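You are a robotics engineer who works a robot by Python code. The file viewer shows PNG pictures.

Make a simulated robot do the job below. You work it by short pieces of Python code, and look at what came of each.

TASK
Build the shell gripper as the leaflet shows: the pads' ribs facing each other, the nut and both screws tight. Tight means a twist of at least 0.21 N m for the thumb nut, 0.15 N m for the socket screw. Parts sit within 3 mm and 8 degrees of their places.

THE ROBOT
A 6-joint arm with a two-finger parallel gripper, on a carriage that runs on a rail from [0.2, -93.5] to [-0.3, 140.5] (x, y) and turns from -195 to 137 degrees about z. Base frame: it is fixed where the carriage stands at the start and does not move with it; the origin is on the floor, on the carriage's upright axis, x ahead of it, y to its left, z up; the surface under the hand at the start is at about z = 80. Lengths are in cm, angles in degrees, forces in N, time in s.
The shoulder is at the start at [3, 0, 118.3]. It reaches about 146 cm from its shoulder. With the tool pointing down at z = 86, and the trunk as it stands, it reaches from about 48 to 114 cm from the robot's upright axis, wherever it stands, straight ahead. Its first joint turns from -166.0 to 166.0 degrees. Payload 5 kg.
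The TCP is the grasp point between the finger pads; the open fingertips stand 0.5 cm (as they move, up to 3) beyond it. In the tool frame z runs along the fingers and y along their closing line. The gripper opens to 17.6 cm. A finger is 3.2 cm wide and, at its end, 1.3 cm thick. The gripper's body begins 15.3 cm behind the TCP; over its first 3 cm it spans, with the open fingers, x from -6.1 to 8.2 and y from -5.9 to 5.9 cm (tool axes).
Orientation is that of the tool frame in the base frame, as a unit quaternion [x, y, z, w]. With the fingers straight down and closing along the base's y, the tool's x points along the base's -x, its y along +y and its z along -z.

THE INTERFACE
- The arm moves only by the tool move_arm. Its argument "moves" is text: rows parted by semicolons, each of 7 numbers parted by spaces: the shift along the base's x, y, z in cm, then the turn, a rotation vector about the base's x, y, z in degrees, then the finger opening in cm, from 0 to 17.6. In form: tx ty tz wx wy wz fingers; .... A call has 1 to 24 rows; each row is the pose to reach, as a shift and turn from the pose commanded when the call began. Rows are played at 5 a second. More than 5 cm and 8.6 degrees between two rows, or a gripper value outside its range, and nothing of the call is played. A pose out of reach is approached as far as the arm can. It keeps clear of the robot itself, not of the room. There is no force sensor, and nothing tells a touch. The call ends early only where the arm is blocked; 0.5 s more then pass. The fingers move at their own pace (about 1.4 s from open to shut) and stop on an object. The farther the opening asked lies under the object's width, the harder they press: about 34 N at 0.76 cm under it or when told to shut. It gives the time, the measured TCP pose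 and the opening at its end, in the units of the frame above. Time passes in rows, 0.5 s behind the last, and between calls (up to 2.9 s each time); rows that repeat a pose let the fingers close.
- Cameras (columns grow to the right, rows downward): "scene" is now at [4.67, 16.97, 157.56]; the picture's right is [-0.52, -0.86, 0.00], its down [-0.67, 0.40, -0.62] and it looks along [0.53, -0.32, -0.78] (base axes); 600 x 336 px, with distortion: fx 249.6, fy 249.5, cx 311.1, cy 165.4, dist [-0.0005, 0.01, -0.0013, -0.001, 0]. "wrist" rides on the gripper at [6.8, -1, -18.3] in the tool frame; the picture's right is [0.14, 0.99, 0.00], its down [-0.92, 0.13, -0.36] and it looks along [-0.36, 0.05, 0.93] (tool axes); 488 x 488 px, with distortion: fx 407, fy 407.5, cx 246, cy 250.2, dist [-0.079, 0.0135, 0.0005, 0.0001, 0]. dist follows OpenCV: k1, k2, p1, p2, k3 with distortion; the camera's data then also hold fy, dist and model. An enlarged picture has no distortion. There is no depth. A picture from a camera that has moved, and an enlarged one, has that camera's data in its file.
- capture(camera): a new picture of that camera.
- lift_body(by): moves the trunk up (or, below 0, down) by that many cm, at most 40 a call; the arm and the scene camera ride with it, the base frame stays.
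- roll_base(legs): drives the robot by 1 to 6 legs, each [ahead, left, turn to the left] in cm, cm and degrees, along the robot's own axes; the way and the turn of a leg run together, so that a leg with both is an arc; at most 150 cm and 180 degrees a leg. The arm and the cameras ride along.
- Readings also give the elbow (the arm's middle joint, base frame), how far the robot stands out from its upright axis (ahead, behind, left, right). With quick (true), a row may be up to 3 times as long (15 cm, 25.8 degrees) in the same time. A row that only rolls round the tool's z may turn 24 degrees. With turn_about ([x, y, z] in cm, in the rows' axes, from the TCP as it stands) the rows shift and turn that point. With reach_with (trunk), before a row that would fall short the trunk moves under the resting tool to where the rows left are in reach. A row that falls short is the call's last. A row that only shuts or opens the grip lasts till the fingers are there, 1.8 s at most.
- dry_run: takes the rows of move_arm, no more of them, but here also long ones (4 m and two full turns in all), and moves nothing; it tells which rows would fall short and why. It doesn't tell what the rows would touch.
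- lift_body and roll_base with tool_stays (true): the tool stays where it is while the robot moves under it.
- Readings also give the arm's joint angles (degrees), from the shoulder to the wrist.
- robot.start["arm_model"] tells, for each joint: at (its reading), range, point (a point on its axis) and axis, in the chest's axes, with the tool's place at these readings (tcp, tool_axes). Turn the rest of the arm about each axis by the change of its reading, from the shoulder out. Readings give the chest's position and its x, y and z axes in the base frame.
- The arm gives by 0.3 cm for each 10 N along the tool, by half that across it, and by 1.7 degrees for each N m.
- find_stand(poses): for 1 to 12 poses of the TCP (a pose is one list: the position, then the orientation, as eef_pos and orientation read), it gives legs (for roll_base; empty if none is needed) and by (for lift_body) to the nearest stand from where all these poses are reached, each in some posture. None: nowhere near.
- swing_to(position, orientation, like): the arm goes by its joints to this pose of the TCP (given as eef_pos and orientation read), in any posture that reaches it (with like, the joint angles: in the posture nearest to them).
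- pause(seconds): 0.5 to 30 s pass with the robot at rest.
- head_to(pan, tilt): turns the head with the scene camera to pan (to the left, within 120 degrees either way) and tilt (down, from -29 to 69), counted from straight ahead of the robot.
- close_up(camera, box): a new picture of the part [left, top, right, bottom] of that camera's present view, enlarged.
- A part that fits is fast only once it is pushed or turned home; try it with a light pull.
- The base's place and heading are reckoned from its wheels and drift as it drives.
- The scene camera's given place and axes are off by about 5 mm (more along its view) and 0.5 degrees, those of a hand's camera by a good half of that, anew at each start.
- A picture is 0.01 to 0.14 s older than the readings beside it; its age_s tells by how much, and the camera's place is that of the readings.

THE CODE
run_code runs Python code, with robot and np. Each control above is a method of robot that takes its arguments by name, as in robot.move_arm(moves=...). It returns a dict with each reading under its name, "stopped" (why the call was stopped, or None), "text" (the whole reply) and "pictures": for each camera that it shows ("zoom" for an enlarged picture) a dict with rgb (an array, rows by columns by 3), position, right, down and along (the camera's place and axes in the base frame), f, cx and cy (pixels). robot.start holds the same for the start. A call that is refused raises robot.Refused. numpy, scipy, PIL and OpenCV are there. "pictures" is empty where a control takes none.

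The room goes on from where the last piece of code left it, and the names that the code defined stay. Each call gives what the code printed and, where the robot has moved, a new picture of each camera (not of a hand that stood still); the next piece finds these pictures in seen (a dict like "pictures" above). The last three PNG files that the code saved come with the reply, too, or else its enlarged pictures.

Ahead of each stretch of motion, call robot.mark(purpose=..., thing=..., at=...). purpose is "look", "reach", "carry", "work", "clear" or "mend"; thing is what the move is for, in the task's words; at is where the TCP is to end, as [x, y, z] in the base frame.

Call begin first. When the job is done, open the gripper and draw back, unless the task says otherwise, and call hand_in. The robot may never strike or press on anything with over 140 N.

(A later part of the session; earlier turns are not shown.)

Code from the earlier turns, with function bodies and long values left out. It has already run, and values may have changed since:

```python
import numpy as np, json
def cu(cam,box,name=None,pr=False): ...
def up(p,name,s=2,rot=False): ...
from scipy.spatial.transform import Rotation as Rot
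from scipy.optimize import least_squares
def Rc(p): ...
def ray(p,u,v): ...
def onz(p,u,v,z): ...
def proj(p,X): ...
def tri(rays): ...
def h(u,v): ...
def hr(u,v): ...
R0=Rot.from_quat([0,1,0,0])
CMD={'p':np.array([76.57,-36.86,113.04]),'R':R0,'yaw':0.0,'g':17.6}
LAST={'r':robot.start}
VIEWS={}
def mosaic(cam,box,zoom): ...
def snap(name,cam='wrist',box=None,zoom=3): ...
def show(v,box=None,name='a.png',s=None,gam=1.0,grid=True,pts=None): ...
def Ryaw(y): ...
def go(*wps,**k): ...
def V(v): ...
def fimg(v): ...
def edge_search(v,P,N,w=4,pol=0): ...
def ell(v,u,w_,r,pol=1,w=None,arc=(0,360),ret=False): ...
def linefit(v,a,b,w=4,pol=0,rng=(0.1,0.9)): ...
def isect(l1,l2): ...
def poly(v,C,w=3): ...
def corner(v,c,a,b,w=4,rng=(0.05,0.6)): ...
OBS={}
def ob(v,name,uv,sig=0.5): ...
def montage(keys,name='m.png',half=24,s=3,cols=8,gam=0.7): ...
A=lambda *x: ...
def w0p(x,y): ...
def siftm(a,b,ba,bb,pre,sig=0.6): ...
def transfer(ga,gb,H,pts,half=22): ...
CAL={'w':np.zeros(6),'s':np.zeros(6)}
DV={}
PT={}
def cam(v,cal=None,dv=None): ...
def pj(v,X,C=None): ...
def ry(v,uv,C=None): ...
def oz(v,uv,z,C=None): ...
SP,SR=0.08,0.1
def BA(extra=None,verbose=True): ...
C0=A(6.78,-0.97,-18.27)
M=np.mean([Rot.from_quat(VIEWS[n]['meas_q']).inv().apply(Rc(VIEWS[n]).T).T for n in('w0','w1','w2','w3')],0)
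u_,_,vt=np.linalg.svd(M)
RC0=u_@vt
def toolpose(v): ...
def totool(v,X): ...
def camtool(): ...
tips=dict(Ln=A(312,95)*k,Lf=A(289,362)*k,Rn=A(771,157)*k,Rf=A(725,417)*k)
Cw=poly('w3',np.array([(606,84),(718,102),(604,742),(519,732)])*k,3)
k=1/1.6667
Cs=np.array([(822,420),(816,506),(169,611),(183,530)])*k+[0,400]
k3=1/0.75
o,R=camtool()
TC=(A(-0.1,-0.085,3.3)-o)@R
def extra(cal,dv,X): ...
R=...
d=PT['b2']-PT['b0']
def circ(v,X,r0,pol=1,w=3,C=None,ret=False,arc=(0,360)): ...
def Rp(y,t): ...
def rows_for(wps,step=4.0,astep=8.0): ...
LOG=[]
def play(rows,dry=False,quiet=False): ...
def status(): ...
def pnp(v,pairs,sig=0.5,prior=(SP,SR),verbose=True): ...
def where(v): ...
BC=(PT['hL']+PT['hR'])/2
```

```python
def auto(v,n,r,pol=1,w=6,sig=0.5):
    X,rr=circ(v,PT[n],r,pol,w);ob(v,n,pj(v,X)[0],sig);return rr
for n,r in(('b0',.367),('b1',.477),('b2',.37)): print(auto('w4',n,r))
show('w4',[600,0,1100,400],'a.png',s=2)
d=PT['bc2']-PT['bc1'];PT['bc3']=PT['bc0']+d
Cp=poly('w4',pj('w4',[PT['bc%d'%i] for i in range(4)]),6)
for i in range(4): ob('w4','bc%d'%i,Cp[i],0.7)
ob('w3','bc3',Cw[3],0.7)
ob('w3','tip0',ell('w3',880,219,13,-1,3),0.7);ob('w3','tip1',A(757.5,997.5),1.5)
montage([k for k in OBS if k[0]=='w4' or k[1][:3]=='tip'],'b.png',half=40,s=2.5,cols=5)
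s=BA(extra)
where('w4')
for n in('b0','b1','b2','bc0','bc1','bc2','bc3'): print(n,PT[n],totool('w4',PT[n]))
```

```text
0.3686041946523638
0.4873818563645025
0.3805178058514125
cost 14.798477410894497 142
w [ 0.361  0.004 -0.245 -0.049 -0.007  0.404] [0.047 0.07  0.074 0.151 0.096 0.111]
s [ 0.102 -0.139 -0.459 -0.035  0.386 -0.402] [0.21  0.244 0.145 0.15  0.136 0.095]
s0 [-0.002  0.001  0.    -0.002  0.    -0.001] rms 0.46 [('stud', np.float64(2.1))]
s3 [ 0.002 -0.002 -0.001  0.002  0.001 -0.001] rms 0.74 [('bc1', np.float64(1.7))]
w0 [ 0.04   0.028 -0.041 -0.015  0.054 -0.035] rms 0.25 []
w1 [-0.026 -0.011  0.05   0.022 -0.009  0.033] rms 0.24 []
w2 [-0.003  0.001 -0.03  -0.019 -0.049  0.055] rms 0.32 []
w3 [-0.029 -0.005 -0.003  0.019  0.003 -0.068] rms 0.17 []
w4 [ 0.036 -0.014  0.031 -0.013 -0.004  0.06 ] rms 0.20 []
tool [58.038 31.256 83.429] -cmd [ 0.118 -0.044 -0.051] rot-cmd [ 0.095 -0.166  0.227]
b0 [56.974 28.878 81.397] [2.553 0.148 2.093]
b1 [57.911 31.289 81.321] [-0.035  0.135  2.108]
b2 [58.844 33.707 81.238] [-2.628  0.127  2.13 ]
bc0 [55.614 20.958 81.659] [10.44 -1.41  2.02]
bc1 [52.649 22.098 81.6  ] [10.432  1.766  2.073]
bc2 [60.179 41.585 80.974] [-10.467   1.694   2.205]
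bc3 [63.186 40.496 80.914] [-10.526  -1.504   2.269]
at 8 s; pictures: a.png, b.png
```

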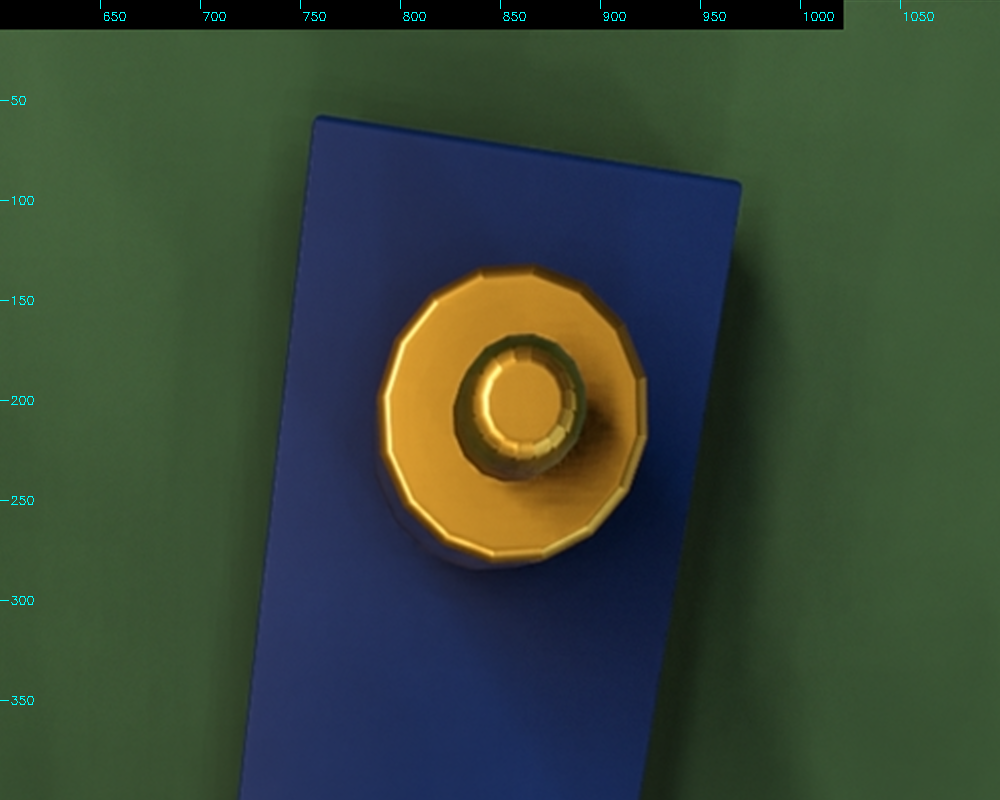

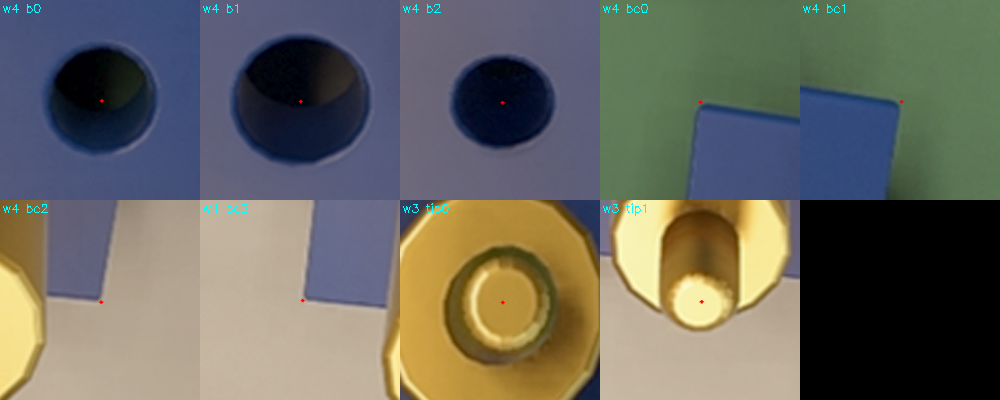

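```python
def arc(pts,yaw=None,g=None,tilt=None,rad=4.0,vmax=4.6,v0=1.5,v1=0.8,acc=1.2,win=(0.12,0.88),gwin=(0.1,0.7),dry=False,ret=False,quiet=False):
    """rounded polyline from the commanded place through pts, eased in and out"""
    P=[CMD['p'].copy()]+[np.array(p,float) for p in pts];Q=[P[0]]
    for i in range(1,len(P)-1):
        a,b=P[i-1]-P[i],P[i+1]-P[i];la,lb=np.linalg.norm(a),np.linalg.norm(b)
        ra=min(rad,la*(0.75 if i==1 else .5));rb=min(rad,lb*(0.75 if i==len(P)-2 else .5))
        for t in np.linspace(0,1,12): Q.append((1-t)**2*(P[i]+a/la*ra)+2*t*(1-t)*P[i]+t*t*(P[i]+b/lb*rb))
    Q.append(P[-1]);Q=np.array(Q);S=np.r_[0,np.cumsum(np.linalg.norm(np.diff(Q,axis=0),axis=1))];L=S[-1]
    y0,g0,t0=CMD['yaw'],CMD['g'],CMD['tilt'].copy();y1=y0 if yaw is None else yaw;g1=g0 if g is None else g;t1=t0 if tilt is None else np.array(tilt,float)
    ang=np.hypot(y1-y0,np.linalg.norm(t1-t0))
    ss=np.linspace(0,L,2000);vv=np.minimum(np.minimum(np.sqrt(v0**2+2*acc*ss),np.sqrt(v1**2+2*acc*0.6*(L-ss))),vmax)
    if ang>0: 
        m=(ss>=win[0]*L-1)&(ss<=win[1]*L+1);vv[m]=np.minimum(vv[m],8.3/ang*(win[1]-win[0])*L)
    T=np.r_[0,np.cumsum(np.diff(ss)/vv[1:])];n=int(np.ceil(T[-1]))
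    while True:
        sk=np.interp(np.arange(1,n+1)/n*T[-1],T,ss);rows=[]
        for s_ in sk:
            f=np.clip((s_/L-win[0])/(win[1]-win[0]),0,1);fg=np.clip((s_/L-gwin[0])/(gwin[1]-gwin[0]),0,1)
            rows.append((np.array([np.interp(s_,S,Q[:,j]) for j in range(3)]),y0+(y1-y0)*f,g0+(g1-g0)*fg,t0+(t1-t0)*f))
        ys=np.r_[y0,[r[1] for r in rows]]
        if np.abs(np.diff(ys)).max()*(ang/max(abs(y1-y0),1e-9) if abs(y1-y0)>1 else 0)<8.55: break
        n+=1
    if ret: return rows
    return play(rows,dry,quiet)
go(dict(d=[-0.03,0.02,-0.12],g=4.2),dict(g=2.0))
robot.mark(purpose='carry',thing='cross bar',at=[59.1,-13.4,91.5])
if LAST['r']['finger_gap']>2.7 and LAST['r']['finger_gap']<3.4:
    arc([[57.9,31.3,92],[58.6,12,98],[59.11,-13.4,98],[59.11,-13.4,95.0]],yaw=0.2,tilt=[0,0],rad=5,win=(0.15,0.85))
snap('w5');where('w5');show('w5',name='a.png',s=0.75)
```

```text
t 8.8 cmd [57.89 31.32 83.36] yaw 68.85 g 2.00 tilt [-1.4   0.55] | meas-cmd [ 0.08 -0.09 -0.06] rot [-0.101 -0.193 -0.45 ] gap 3.18 j [-30.1, 44.6, 0.0, 122.2, -4.5, 14.2, -34.0]
t 12.3 cmd [ 59.11 -13.4   95.  ] yaw 0.20 g 2.00 tilt [0. 0.] | meas-cmd [0.24 0.06 0.19] rot [0.    0.    0.029] gap 3.18 j [13.4, 31.7, 0.0, 128.6, 0.1, 19.7, -13.7]
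tool [ 59.566 -13.286  95.175] -cmd [0.456 0.114 0.175] rot-cmd [ 0.046 -0.033  0.046]
at 12 s; pictures: scene, wrist, a.png
```

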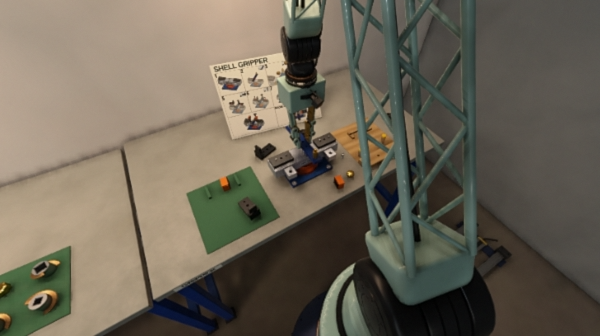

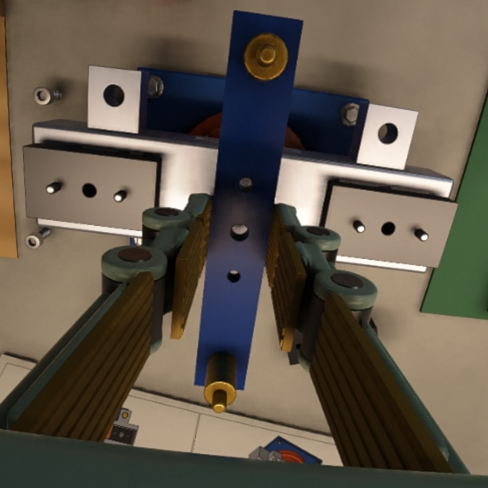

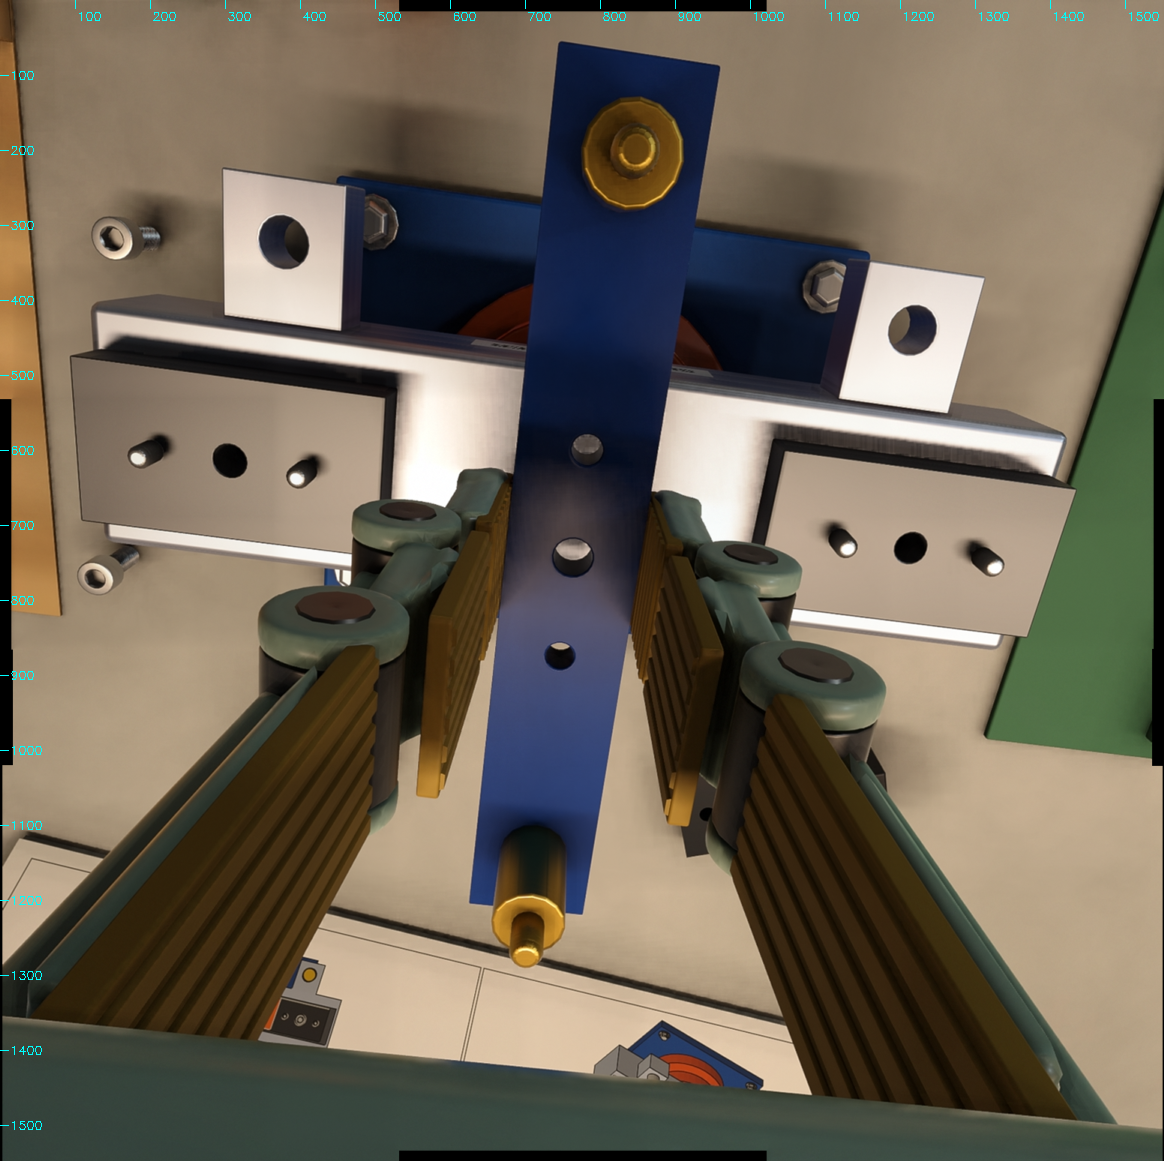

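```python
def inview(v,uv,m=25):
    H_,W_=V(v)['rgb'].shape[:2];return m<uv[0]<W_-m and m<uv[1]<H_-m
RAD=dict(hL=.456,hR=.456,eL=.657,eR=.657)
def bodyobs(v,holes=('hL','hR','eL','eR'),quads=('sL','sR','EL','ER'),skip=(),w=10):
    for it in range(2):
        for n in holes:
            X,r=circ(v,PT[n],RAD[n],1,w if it==0 else 3);ob(v,n,pj(v,X)[0],0.5)
        pnp(v,[(PT[n],OBS[(v,n)][0]) for n in holes],verbose=False)
    for q in quads:
        Cp=poly(v,pj(v,[PT[q+str(i)] for i in range(4)]),3)
        for i in range(4):
            if q+str(i) not in skip and inview(v,Cp[i],5): ob(v,q+str(i),Cp[i],0.7)
    ks=[k for k in OBS if k[0]==v and k[1] in PT]
    pnp(v,[(PT[k[1]],OBS[k][0]) for k in ks])
bodyobs('w5',skip=('sR2','sL3'))
ob('w5','scr1',ell('w5',111/.75,237/.75,26,-1,4),1); ob('w5','scr2',ell('w5',97/.75,578/.75,23,-1,4),1)
s=BA(extra);p5,R5=where('w5')
# bar pose in the tool
def fitpose(v,Xl,U,R0_,p0,sig=0.5,prior=None):
    def res(x):
        R=Rot.from_rotvec(np.radians(x[3:])).as_matrix()@R0_;e=((pj(v,Xl@R.T+p0+x[:3])-U)/sig).ravel()
        return e if prior is None else np.r_[e,x/np.array(prior)]
    s=least_squares(res,np.zeros(6),loss='soft_l1',f_scale=2);x=s.x
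    R=Rot.from_rotvec(np.radians(x[3:])).as_matrix()@R0_
    print('fit res',np.hypot(*(pj(v,Xl@R.T+p0+x[:3])-U).T).round(1),'sd',np.sqrt(np.diag(np.linalg.inv(s.jac.T@s.jac))))
    return p0+x[:3],R
Lb=np.linalg.norm(PT['bc2']-PT['bc1'])/2;Wb=np.linalg.norm(PT['bc0']-PT['bc1'])/2;Hb=np.linalg.norm(PT['b2']-PT['b0'])/2
print(Lb,Wb,Hb)
BARL=np.array([[-Hb,0,0],[0,0,0],[Hb,0,0],[-Lb,-Wb,0],[-Lb,Wb,0],[Lb,Wb,0],[Lb,-Wb,0]])
k=1/.75
Cp=poly('w5',np.array([(559,42),(720,66),(582,914),(470,902)])*k,3)
Hh=[ell('w5',587*k,450*k,21,0,3),ell('w5',573*k,556*k,26,0,3),ell('w5',560*k,656*k,19,0,3)]
Ubar=np.vstack([Hh,Cp])
pb,Rb=fitpose('w5',BARL,Ubar,np.eye(3),p5+A(0,0,-2.0),prior=[9,9,9,0.5,9,9])
BC=(PT['hL']+PT['hR'])/2;d=PT['hL']-PT['hR'];BYAW=np.degrees(np.arctan2(-d[0],d[1]))
print('bar',pb,Rot.from_matrix(Rb).as_rotvec(degrees=True),'in tool',totool('w5',pb));print('body',BC,BYAW,PT['stud'])
show('w5',[600,540,950,930],'a.png',gam=0.7,pts=Ubar)
```

```text
pnp w5 [-0.105 -0.102  0.043  0.082  0.015  0.026] res [0.1 1.  0.2 0.5 0.9 0.3 0.5 1.1 1.4 1.3 0.3 0.3 0.3 0.5 0.5 0.6 0.4 1.2]
cost 24.200106997855574 181
w [ 0.346  0.009 -0.245 -0.037  0.024  0.399] [0.044 0.066 0.074 0.14  0.089 0.103]
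s [ 0.068 -0.174 -0.416 -0.033  0.386 -0.425] [0.201 0.234 0.141 0.143 0.129 0.093]
s0 [-0.002  0.001  0.    -0.002  0.001 -0.001] rms 0.57 [('scr1', np.float64(2.2)), ('stud', np.float64(2.1))]
s3 [ 0.002 -0.002 -0.001  0.002  0.001 -0.   ] rms 0.70 [('bc1', np.float64(1.6))]
w0 [ 0.062  0.042 -0.045 -0.033  0.079 -0.033] rms 0.25 []
w1 [ 0.002  0.013  0.051  0.002 -0.014  0.025] rms 0.35 []
w2 [ 0.019  0.038 -0.04  -0.015 -0.081  0.047] rms 0.34 []
w3 [-0.035 -0.003 -0.006  0.015 -0.002 -0.071] rms 0.17 []
w4 [ 0.031 -0.009  0.017 -0.016 -0.007  0.058] rms 0.20 []
w5 [-0.079 -0.083  0.029  0.044  0.012  0.017] rms 0.40 []
tool [ 59.497 -13.371  95.112] -cmd [0.387 0.029 0.112] rot-cmd [0.057 0.013 0.034]
10.4372968505043 1.5866473590863537 2.586721851841853
fit res [1.1 0.7 0.4 0.1 0.1 0.2 0.2] sd [0.005 0.003 0.012 0.298 0.092 0.024]
bar [ 59.515 -13.381  93.153] [-0.244  0.75   0.3  ] in tool [-0.018 -0.012  1.959]
body [ 59.146 -13.361  89.845] 0.2041751846629554 [ 59.159 -13.382  90.738]
at 12 s; pictures: a.png
```

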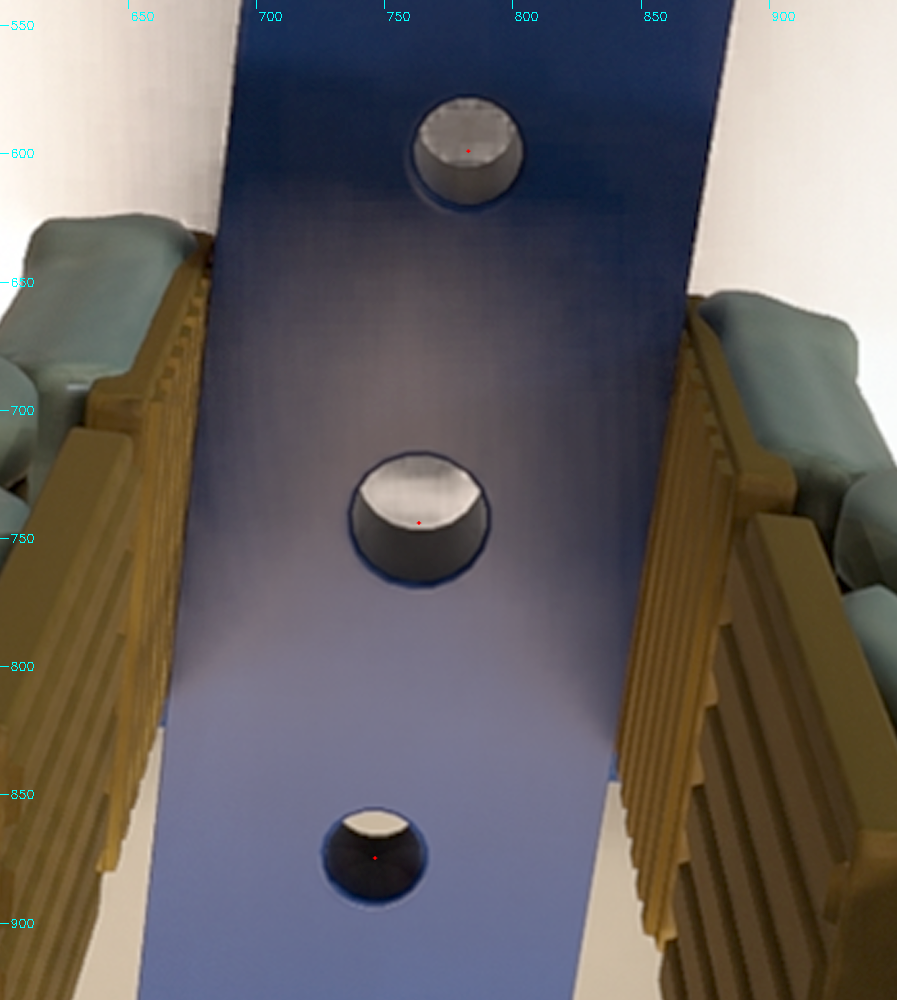

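```python
go(dict(d=[-0.38,0.015,-0.5],tilt=[0,-0.5],yaw=0.15),dict(d=[0,0,-0.45]))
BARH=(pb-p5)@R5; BARR=R5.T@Rb
def checkbar(nm,holes=('hL','hR','eL','eR')):
    snap(nm);bodyobs(nm,holes=holes,skip=('sR2','sL3'));p,R=where(nm)
    p0=p+R@BARH;R0_=R@BARR
    Cp=poly(nm,pj(nm,BARL[3:]@R0_.T+p0),4)
    pb,Rb=fitpose(nm,BARL[3:],Cp,R0_,p0,prior=[9,9,9,0.3,9,9])
    print('bar-BC',pb-BC,'z',pb[2],'rot',Rot.from_matrix(Rb).as_rotvec(degrees=True),'in tool',totool(nm,pb));return pb,Rb
pb,Rb=checkbar('w6')
show('w6',[600,540,950,930],'a.png',gam=0.7,s=1.5)
```

```text
t 13.0 cmd [ 58.73  -13.385  94.05 ] yaw 0.15 g 2.00 tilt [ 0.  -0.5] | meas-cmd [0.03  0.055 0.04 ] rot [-0.228  0.271 -0.151] gap 3.18 j [13.5, 32.4, 0.0, 129.8, -0.2, 17.5, -13.5]
pnp w6 [ 0.02   0.044 -0.05   0.046 -0.003 -0.013] res [0.  0.2 0.1 0.2 0.5 0.1 0.2 0.3 0.9 0.6 0.2 0.2 0.  0.2 0.2 0.5 0.1 0.6]
tool [ 58.854 -13.367  94.086] -cmd [0.124 0.018 0.036] rot-cmd [-0.088  0.129  0.084]
fit res [0.  0.  0.1 0.1] sd [0.012 0.005 0.027 0.23  0.215 0.025]
bar-BC [-0.259 -0.023  2.294] z 92.13979668253418 rot [-0.382  0.372  0.29 ] in tool [-0.02  -0.015  1.946]
at 13 s; pictures: scene, wrist, a.png
```

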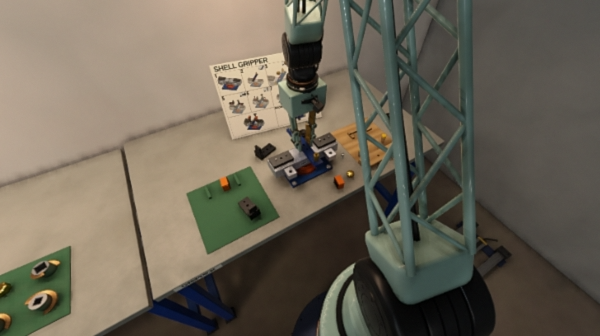

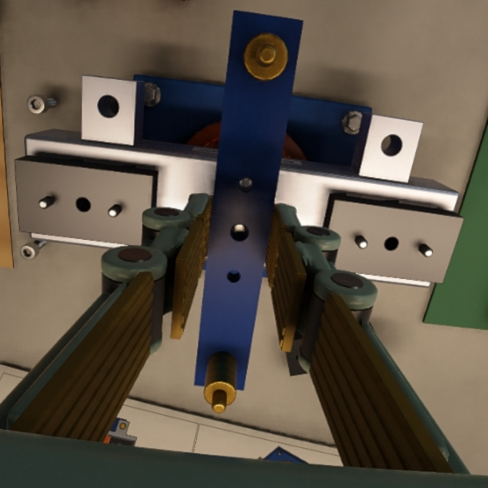

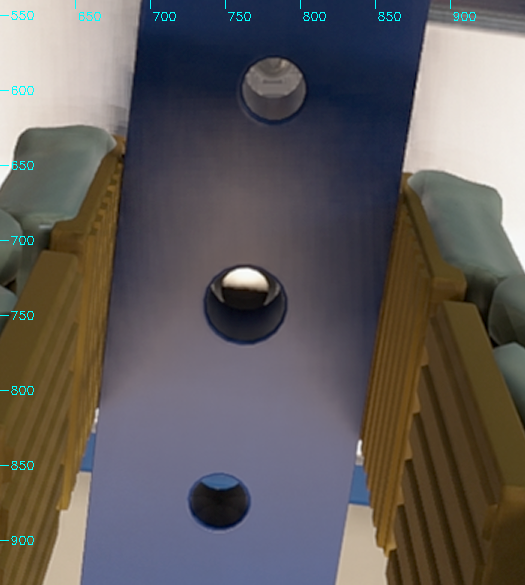

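```python
go(dict(d=[0.24,0.02,-0.05]))
pb,Rb=checkbar('w7')
show('w7',[600,540,950,930],'a.png',gam=0.7,s=1.5)
```

```text
t 13.6 cmd [ 58.97  -13.365  94.   ] yaw 0.15 g 2.00 tilt [ 0.  -0.5] | meas-cmd [ 0.08  -0.035  0.02 ] rot [-0.115  0.385  0.079] gap 3.18 j [13.4, 32.6, 0.0, 129.5, -0.3, 17.8, -13.2]
pnp w7 [-0.006 -0.043 -0.092 -0.008  0.021 -0.045] res [0.1 0.3 0.1 0.1 0.4 0.2 0.4 0.3 0.8 0.4 0.3 0.2 0.2 0.3 0.2 0.3 0.2 0.5]
tool [ 59.143 -13.383  93.946] -cmd [ 0.173 -0.018 -0.054] rot-cmd [-0.133  0.347  0.067]
fit res [0.  0.  0.1 0.1] sd [0.012 0.005 0.027 0.23  0.215 0.025]
bar-BC [ 0.022 -0.041  2.155] z 91.99993357065466 rot [-0.429  0.584  0.272] in tool [-0.02  -0.015  1.947]
at 14 s; pictures: scene, wrist, a.png
```

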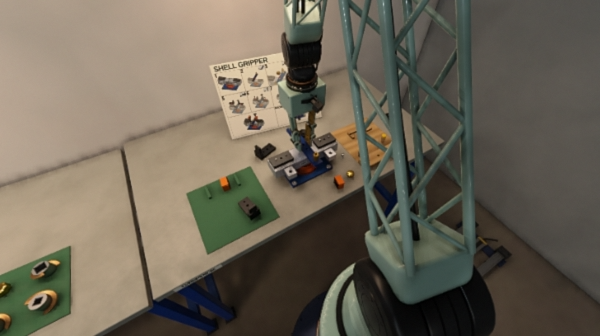

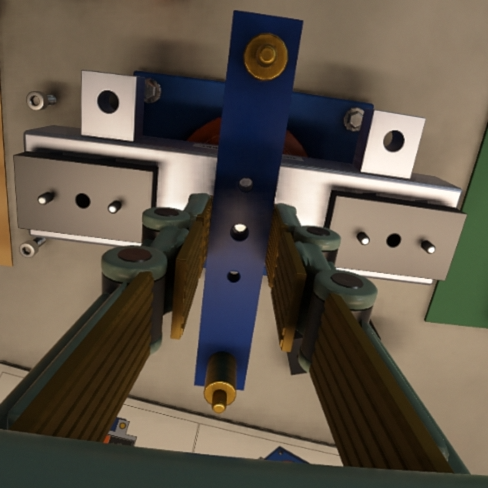

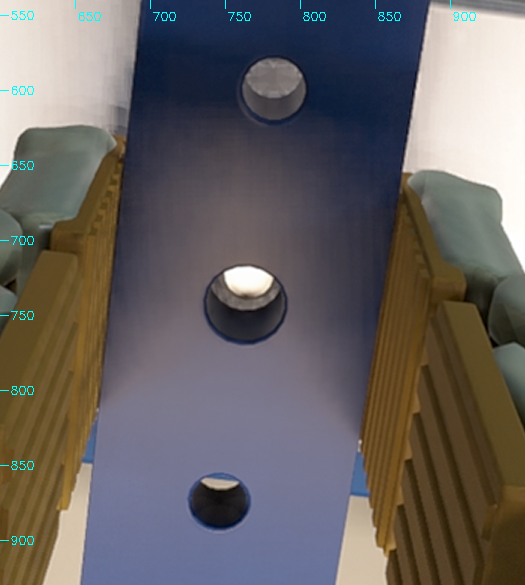

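```python
go(dict(d=[0.0,0.035,-0.25]),dict(d=[0,0,-1.2],step=0.4))
pb,Rb=checkbar('w8')
show('w8',[600,540,950,930],'a.png',gam=0.7,s=1.5)
```

```text
t 14.6 cmd [ 58.97 -13.33  92.55] yaw 0.15 g 2.00 tilt [ 0.  -0.5] | meas-cmd [ 0.2  -0.12 -0.17] rot [-0.114  0.041 -0.036] gap 3.18 j [13.4, 33.9, 0.0, 129.9, -0.3, 15.8, -13.3]
pnp w8 [-0.105  0.095 -0.031  0.047  0.018 -0.036] res [0.1 0.1 0.1 0.2 0.8 0.1 0.5 0.3 0.9 0.7 0.3 0.2 0.2 0.3 0.2 0.5 0.1 0.5]
tool [ 59.16  -13.37   92.502] -cmd [ 0.19  -0.04  -0.048] rot-cmd [-0.174 -0.01   0.083]
fit res [0.  0.  0.1 0.1] sd [0.011 0.005 0.027 0.23  0.214 0.025]
bar-BC [ 0.054 -0.03   0.716] z 90.56143718551922 rot [-0.464  0.267  0.289] in tool [-0.023 -0.015  1.941]
at 15 s; pictures: scene, wrist, a.png
```

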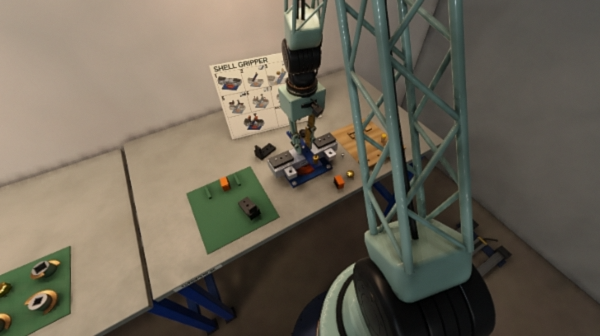

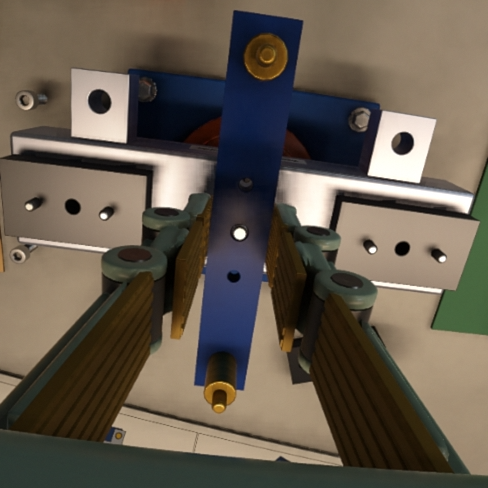

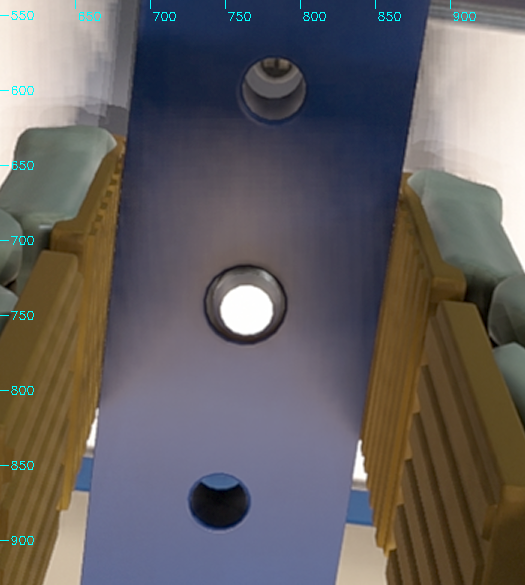

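```python
go(dict(d=[-0.03,0.02,-0.25]),dict(d=[0,0,-1.05],step=0.35))
pb,Rb=checkbar('w9')
show('w9',[600,540,950,930],'a.png',gam=0.7,s=1.5)
snap('s9','scene',[255,115,355,171],6); show('s9',name='b.png',gam=0.8)
```

```text
t 15.6 cmd [ 58.94 -13.31  91.25] yaw 0.15 g 2.00 tilt [ 0.  -0.5] | meas-cmd [ 0.17 -0.1   0.21] rot [-0.113  0.041 -0.15 ] gap 3.18 j [13.3, 34.9, 0.0, 130.1, -0.6, 14.6, -12.8]
numpy/_core/fromnumeric.py:3860: RuntimeWarning: Mean of empty slice.
  return _methods._mean(a, axis=axis, dtype=dtype,
numpy/_core/_methods.py:144: RuntimeWarning: invalid value encountered in scalar divide
  ret = ret.dtype.type(ret / rcount)
Traceback (most recent call last):
  File "code25", line 5, in checkbar
    snap(nm);bodyobs(nm,holes=holes,skip=('sR2','sL3'));p,R=where(nm)
             ~~~~~~~^^^^^^^^^^^^^^^^^^^^^^^^^^^^^^^^^^^
  File "code24", line 11, in bodyobs
    Cp=poly(v,pj(v,[PT[q+str(i)] for i in range(4)]),3)
  File "code15", line 44, in poly
    C=np.array(C,float);n=len(C);L=[linefit(v,C[i],C[(i+1)%n],w) for i in range(n)]
                                    ~~~~~~~^^^^^^^^^^^^^^^^^^^^^
  File "code15", line 39, in linefit
    x=least_squares(lambda x:(o-x[0]-x[1]*(t-.5))[m],[np.median(o[m]),0],loss='cauchy',f_scale=0.4).x
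      ~~~~~~~~~~~~~^^^^^^^^^^^^^^^^^^^^^^^^^^^^^^^^^^^^^^^^^^^^^^^^^^^^^^^^^^^^^^^^^^^^^^^^^^^^^^^^
ValueError: Initial guess is outside of provided bounds
at 16 s; pictures: scene, wrist, 259_zoom.png, 260_zoom.png, 261_zoom.png
```

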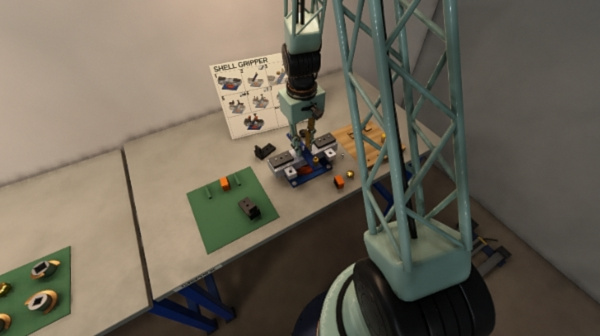

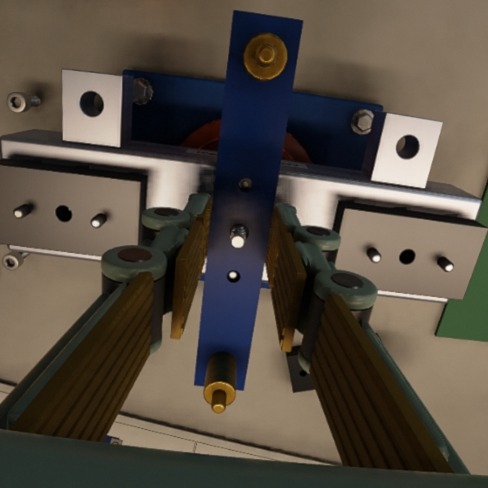

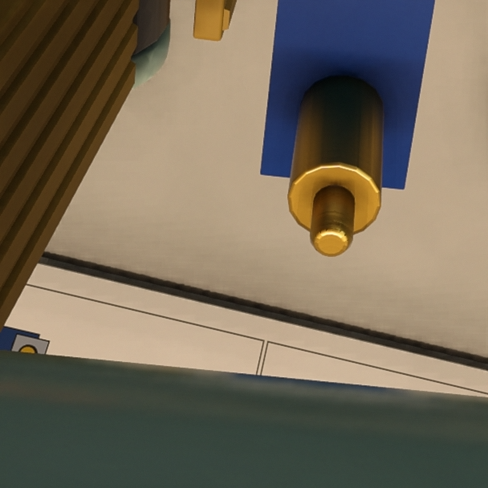

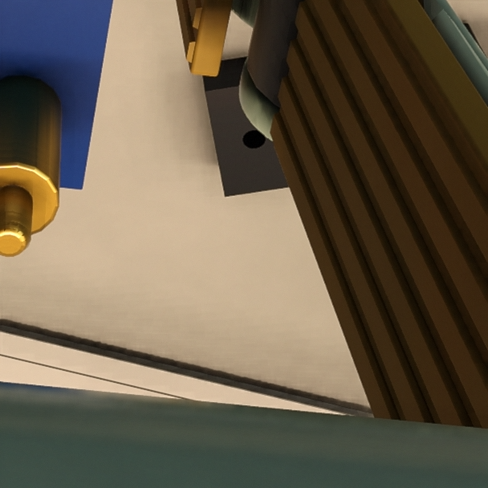

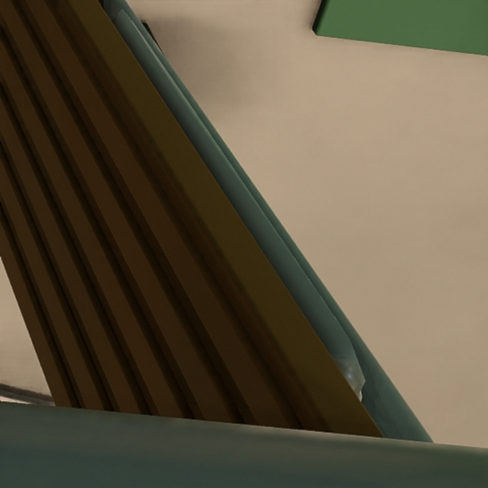

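```python
def bodyobs(v,holes=('hL','hR','eL','eR'),quads=('sL','sR','EL','ER'),skip=(),w=10,verbose=True):
    for k in [k for k in OBS if k[0]==v]: del OBS[k]
    holes=[n for n in holes if inview(v,pj(v,PT[n])[0],30)]
    for it in range(2):
        for n in holes:
            X,r=circ(v,PT[n],RAD[n],1,w if it==0 else 3);ob(v,n,pj(v,X)[0],0.5)
        if holes: pnp(v,[(PT[n],OBS[(v,n)][0]) for n in holes],verbose=False)
    for q in quads:
        P=pj(v,[PT[q+str(i)] for i in range(4)])
        for i in range(4):
            if q+str(i) in skip or not inview(v,P[i],25): continue
            try:
                c=corner(v,P[i],P[i-1],P[(i+1)%4],3 if holes else w,(0.05,0.5))
                if np.linalg.norm(c-P[i])<(3 if holes else w*1.5): ob(v,q+str(i),c,0.7)
            except Exception: pass
    ks=[k for k in OBS if k[0]==v and k[1] in PT]
    pnp(v,[(PT[k[1]],OBS[k][0]) for k in ks],verbose=verbose)
nm='w9';bodyobs(nm,skip=('sR2','sL3'));p,R=where(nm)
p0=p+R@BARH;R0_=R@BARR;Cp=poly(nm,pj(nm,BARL[3:]@R0_.T+p0),4)
pb,Rb=fitpose(nm,BARL[3:],Cp,R0_,p0,prior=[9,9,9,0.3,9,9])
print('bar-BC',pb-BC,'z',pb[2],'rot',Rot.from_matrix(Rb).as_rotvec(degrees=True),'in tool',totool(nm,pb))
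print('body top',tri([(BC,A(0,0,1)),ry('w1',(988.5,564))]))
snap('s9','scene',[255,115,355,171],6); show('s9',name='b.png',gam=0.8)
show('w1',[590,0,730,140],'a.png',s=4,gam=0.8)
show('s1',[380,640,480,730],'c.png',s=6,gam=0.8)
```

```text
pnp w9 [-0.025  0.035 -0.063 -0.039 -0.064  0.006] res [0.1 0.1 0.1 0.1 0.5 0.3 1.1 0.3 0.2 0.1 0.3 0.1 0.4 0.3 0.5]
tool [ 59.073 -13.296  91.487] -cmd [0.133 0.014 0.237] rot-cmd [-0.233  0.083  0.024]
fit res [0.1 0.1 0.2 0.2] sd [0.012 0.005 0.027 0.234 0.215 0.025]
bar-BC [-0.039  0.035 -0.297] z 89.5484332312301 rot [-0.43   0.311  0.229] in tool [-0.02  -0.022  1.939]
body top (array([ 59.151, -13.366,  88.243]), [0.006, 0.006])
at 16 s; pictures: b.png, a.png, c.png
```

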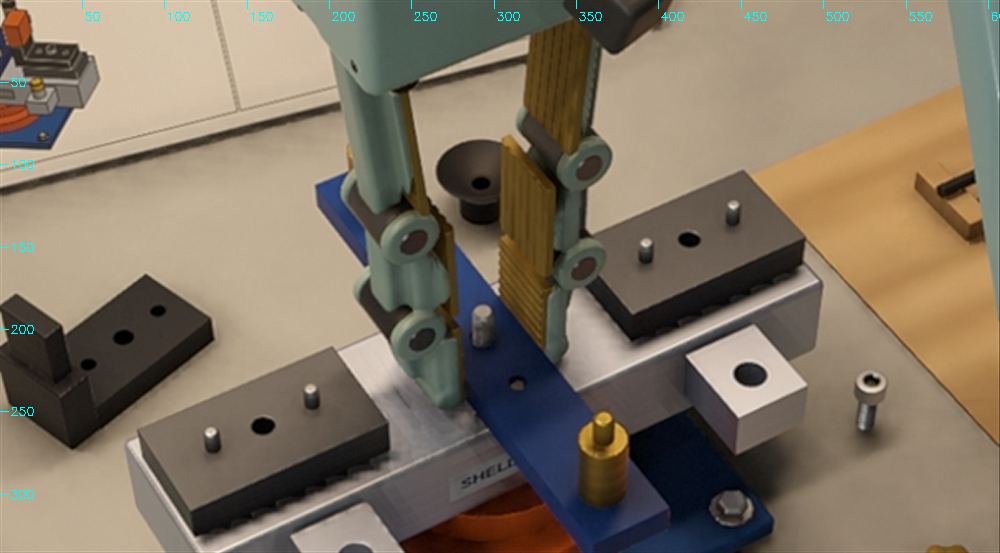

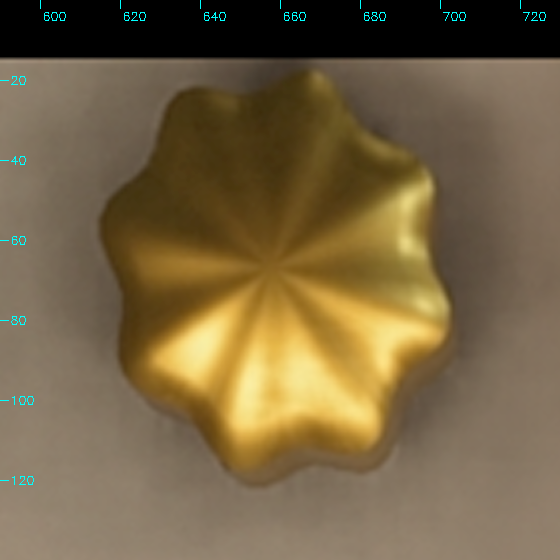

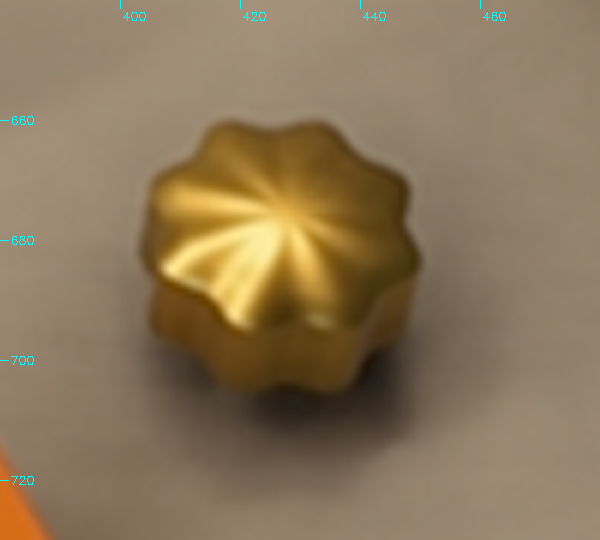

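```python
NUT,e=tri([ry('w1',(657.5,67)),ry('s1',(428,675.5))]);print(NUT,e)
lob=[(668,17),(698,43),(702,80),(684,111),(651,117),(621,95),(615,55),(634,23)]
Q=np.array([oz('w1',u,NUT[2]-0.05) for u in lob])-NUT
print(np.hypot(Q[:,0],Q[:,1]),np.degrees(np.arctan2(Q[:,1],Q[:,0])))
X=oz('s1',(435,694.5),NUT[2]);print(X-NUT,tri([(X,A(0,0,1)),ry('s1',(433.5,705.5))]))
# pad B
for u in((362,698),(399,689),(428,732),(390,743)): pass
show('s1',[310,670,410,790],'a.png',s=6,gam=0.8)
# table height from plate / board
print('scr1',PT['scr1'],'scr2',PT['scr2'],'cup1',PT['cup1r'],PT['cup1h'])
print(oz('w1',A(601,82)/.75,83.3),oz('w1',A(651,96)/.75,83.3))
show('w1',[780,0,920,150],'b.png',s=4,gam=0.8)
```

```text
[ 45.501 -26.27   81.747] [0.02, 0.02]
[1.477 1.534 1.53  1.549 1.493 1.489 1.428 1.442] [ 171.503  123.949   83.026   40.997   -2.624  -49.063  -96.293 -142.713]
[-1.443  0.502  0.   ] (array([ 44.033, -25.79 ,  80.585]), [0.032, 0.032])
scr1 [ 54.542 -28.904  82.276] scr2 [ 66.229 -30.008  82.46 ] cup1 [ 73.512 -21.397  82.196] [ 73.539 -21.392  81.406]
[ 46.318 -21.328  83.3  ] [ 46.563 -19.103  83.3  ]
at 16 s; pictures: a.png, b.png
```

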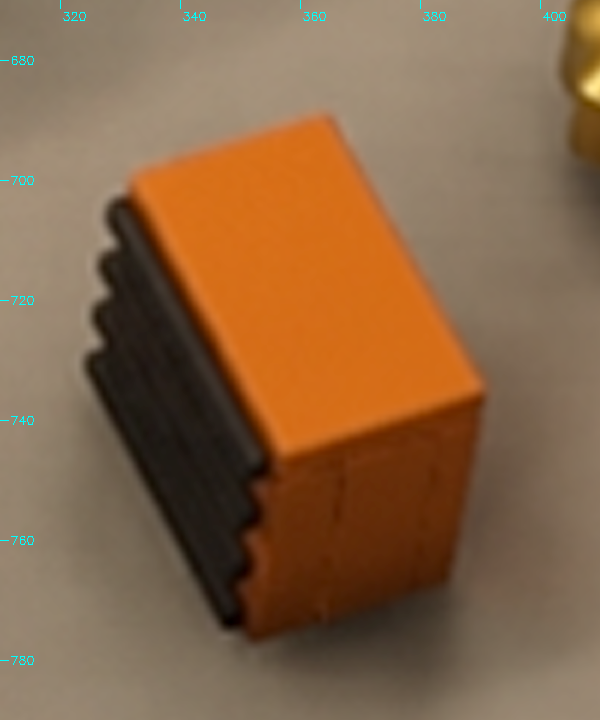

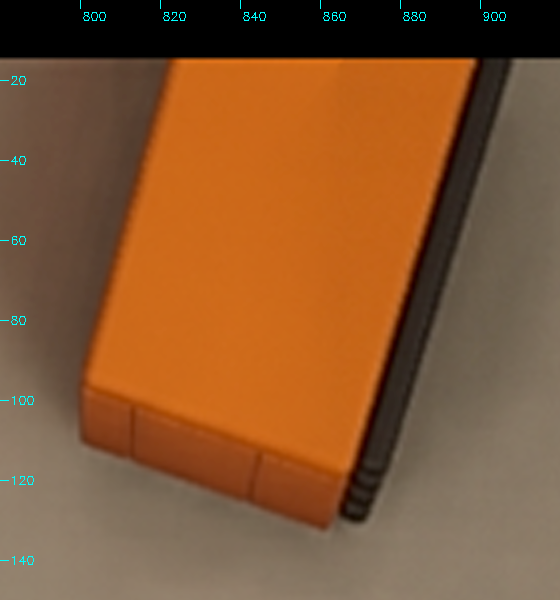

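```python
robot.mark(purpose='clear',thing='cross bar',at=[59,-13.3,95])
go(dict(d=[0,0,0.2],g=3.6),dict(g=4.4),quiet=True)
robot.mark(purpose='reach',thing='thumb nut',at=[45.5,-26.27,83.5])
arc([[58.94,-13.31,98],[45.4,-26.25,96],[45.4,-26.25,83.6]],yaw=61,tilt=[0,0],rad=5,win=(0.15,0.8),v1=0.5)
snap('w10');where('w10');show('w10',name='a.png',s=0.7)
snap('s10','scene',[300,140,400,196],6); show('s10',name='b.png',gam=0.8)
```

```text
t 19.6 cmd [ 45.4  -26.25  83.6 ] yaw 61.00 g 4.40 tilt [0. 0.] | meas-cmd [0.13 0.11 0.01] rot [ 0.139  0.215 -0.075] gap 4.41 j [31.7, 41.6, 0.0, 139.5, 0.4, -0.9, -93.1]
tool [ 45.493 -26.231  83.494] -cmd [ 0.093  0.019 -0.106] rot-cmd [0.122 0.234 0.005]
at 20 s; pictures: scene, wrist, a.png, b.png
```

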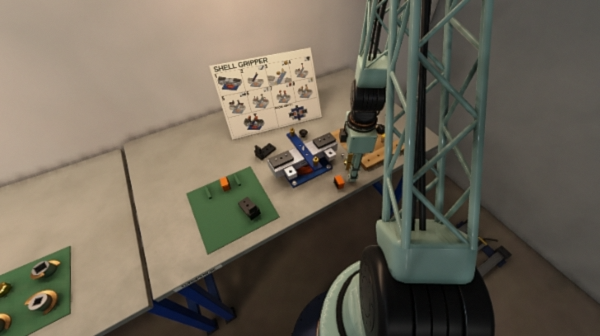

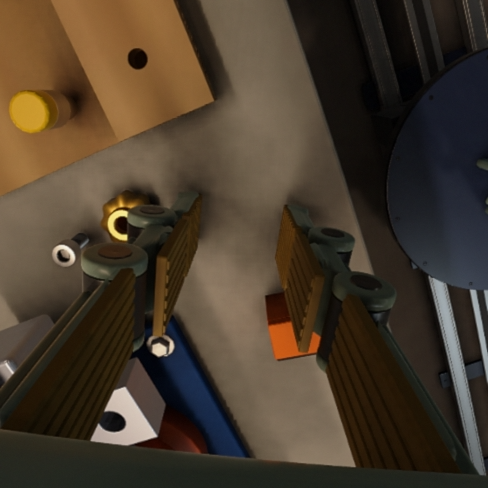

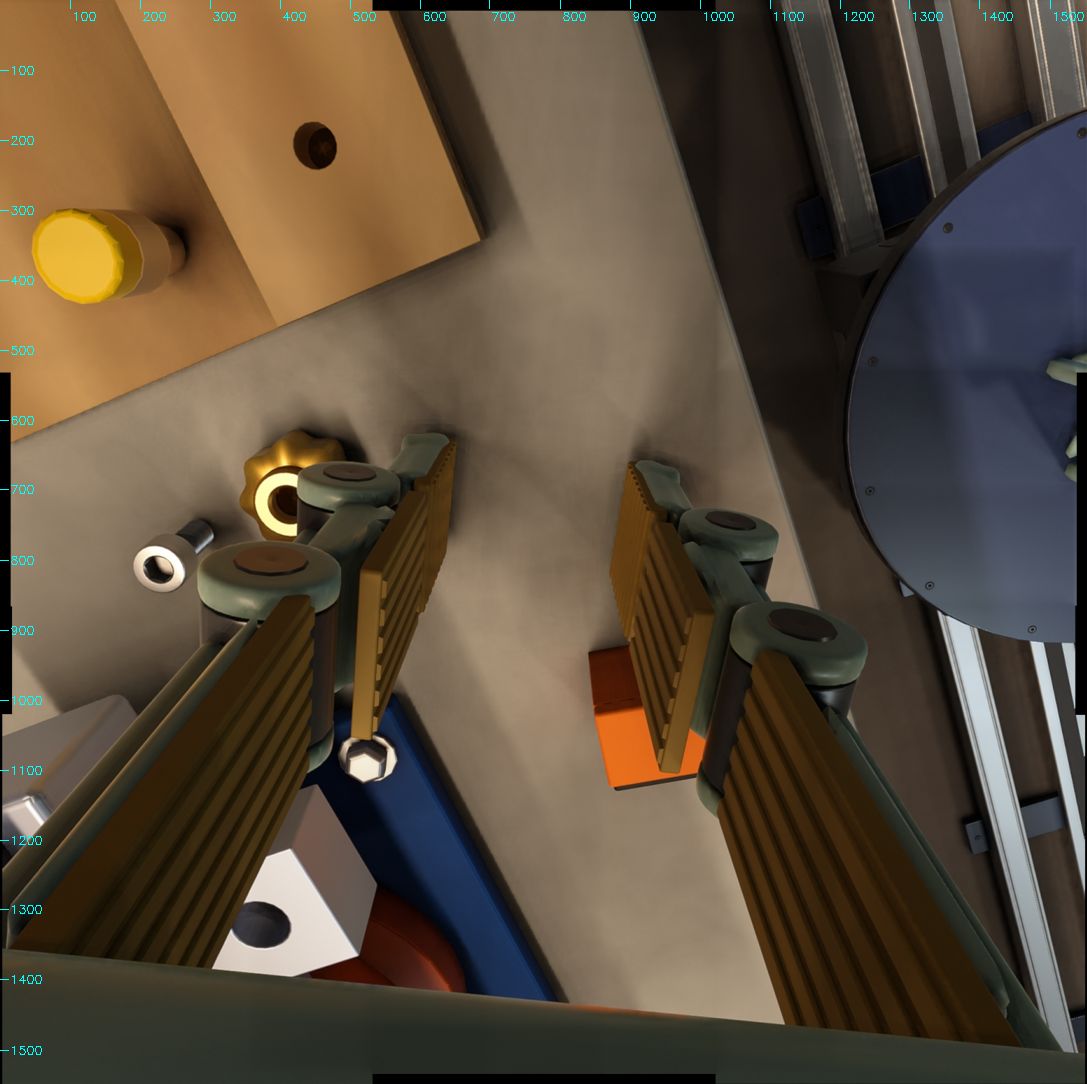

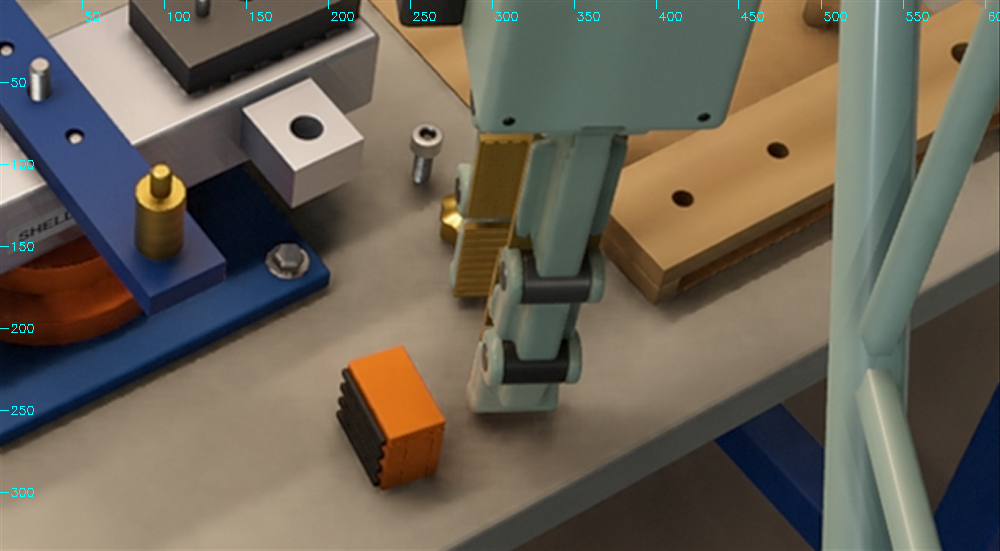

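```python
for c,r in LOG[-4:]: print(c['p'],c['yaw'],r['time'],r['joint angles'],r['eef_pos'])
sv=dict(CMD);CMD.update(p=LOG[-2][0]['p'],yaw=LOG[-2][0]['yaw'],g=4.4,tilt=LOG[-2][0]['tilt'])
rows=arc([[58.94,-13.31,98],[45.4,-26.25,96],[45.4,-26.25,83.6]],yaw=61,tilt=[0,0],rad=5,win=(0.15,0.8),v1=0.5,ret=True);CMD.update(sv)
print(len(rows));[print(r[0],round(r[1],1)) for r in rows]
print(LAST['r']['text'])
ob('w10','eR',pj('w10',circ('w10',PT['eR'],.657,1,8)[0])[0]);ob('w10','scr1',ell('w10',161/.7,568/.7,36,-1,4),1)
print(pj('w10',[PT['eR'],PT['scr1']]),OBS[('w10','eR')],OBS[('w10','scr1')])
snap('w10z','wrist',[40,170,180,290],6);show('w10z',name='a.png',gam=0.8)
```

```text
[ 58.97 -13.33  92.55] 0.15 14.6 [13.4, 33.9, 0.0, 129.9, -0.3, 15.8, -13.3] [59.17, -13.45, 92.38]
[ 58.94 -13.31  91.25] 0.15 15.6 [13.3, 34.9, 0.0, 130.1, -0.6, 14.6, -12.8] [59.11, -13.41, 91.46]
[ 58.94 -13.31  91.45] 0.15 16.3 [13.4, 34.9, 0.0, 130.0, 0.2, 14.8, -13.7] [59.13, -13.37, 91.48]
[ 45.4  -26.25  83.6 ] 61.0 19.6 [31.7, 41.6, 0.0, 139.5, 0.4, -0.9, -93.1] [45.53, -26.14, 83.61]
14
[ 58.93  -13.32   93.373] 0.2
[ 58.396 -13.83   96.066] 0.2
[ 56.698 -15.453  97.441] 6.9
[ 54.676 -17.385  97.37 ] 14.7
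[ 52.658 -19.314  97.072] 22.4
[ 50.639 -21.243  96.774] 30.1
[ 48.623 -23.17   96.452] 37.8
[ 46.753 -24.957  95.44 ] 45.6
[ 45.622 -26.038  93.171] 53.3
[ 45.4   -26.25   90.394] 61.0
[ 45.4   -26.25   87.771] 61.0
[ 45.4   -26.25   85.757] 61.0
[ 45.4   -26.25   84.366] 61.0
[ 45.4  -26.25  83.6 ] 61.0
time: 19.6
eef_pos: [45.53, -26.14, 83.61]
orientation: [-0.507, 0.862, 0.002, -0.001]
finger_gap: 4.41
joint angles: [31.7, 41.6, 0.0, 139.5, 0.4, -0.9, -93.1]
elbow: [42.53, -24.68, 163.76]
joints allow a turn about the tool's z of: [330.0, -140.0]
trunk travel left (down, up): [-15.0, 20.0]
robot x, y, heading: [-0.06, 0.07, -0.2]
stands out: [54.0, 24.7, 163.5, 116.5]
chest position: [-0.1, -0.05, 118.21]
chest axes: [[1.0, 0.0, 0.0], [0.0, 1.0, -0.0001], [0.0, 0.0001, 1.0]]
head pan, tilt: [-31.2, 51.4]
[[ 360.56  1320.69 ]
 [ 220.031  801.986]] (array([ 371.278, 1321.057]), 0.5) (array([225.907, 812.368]), 1)
at 20 s; pictures: a.png
```

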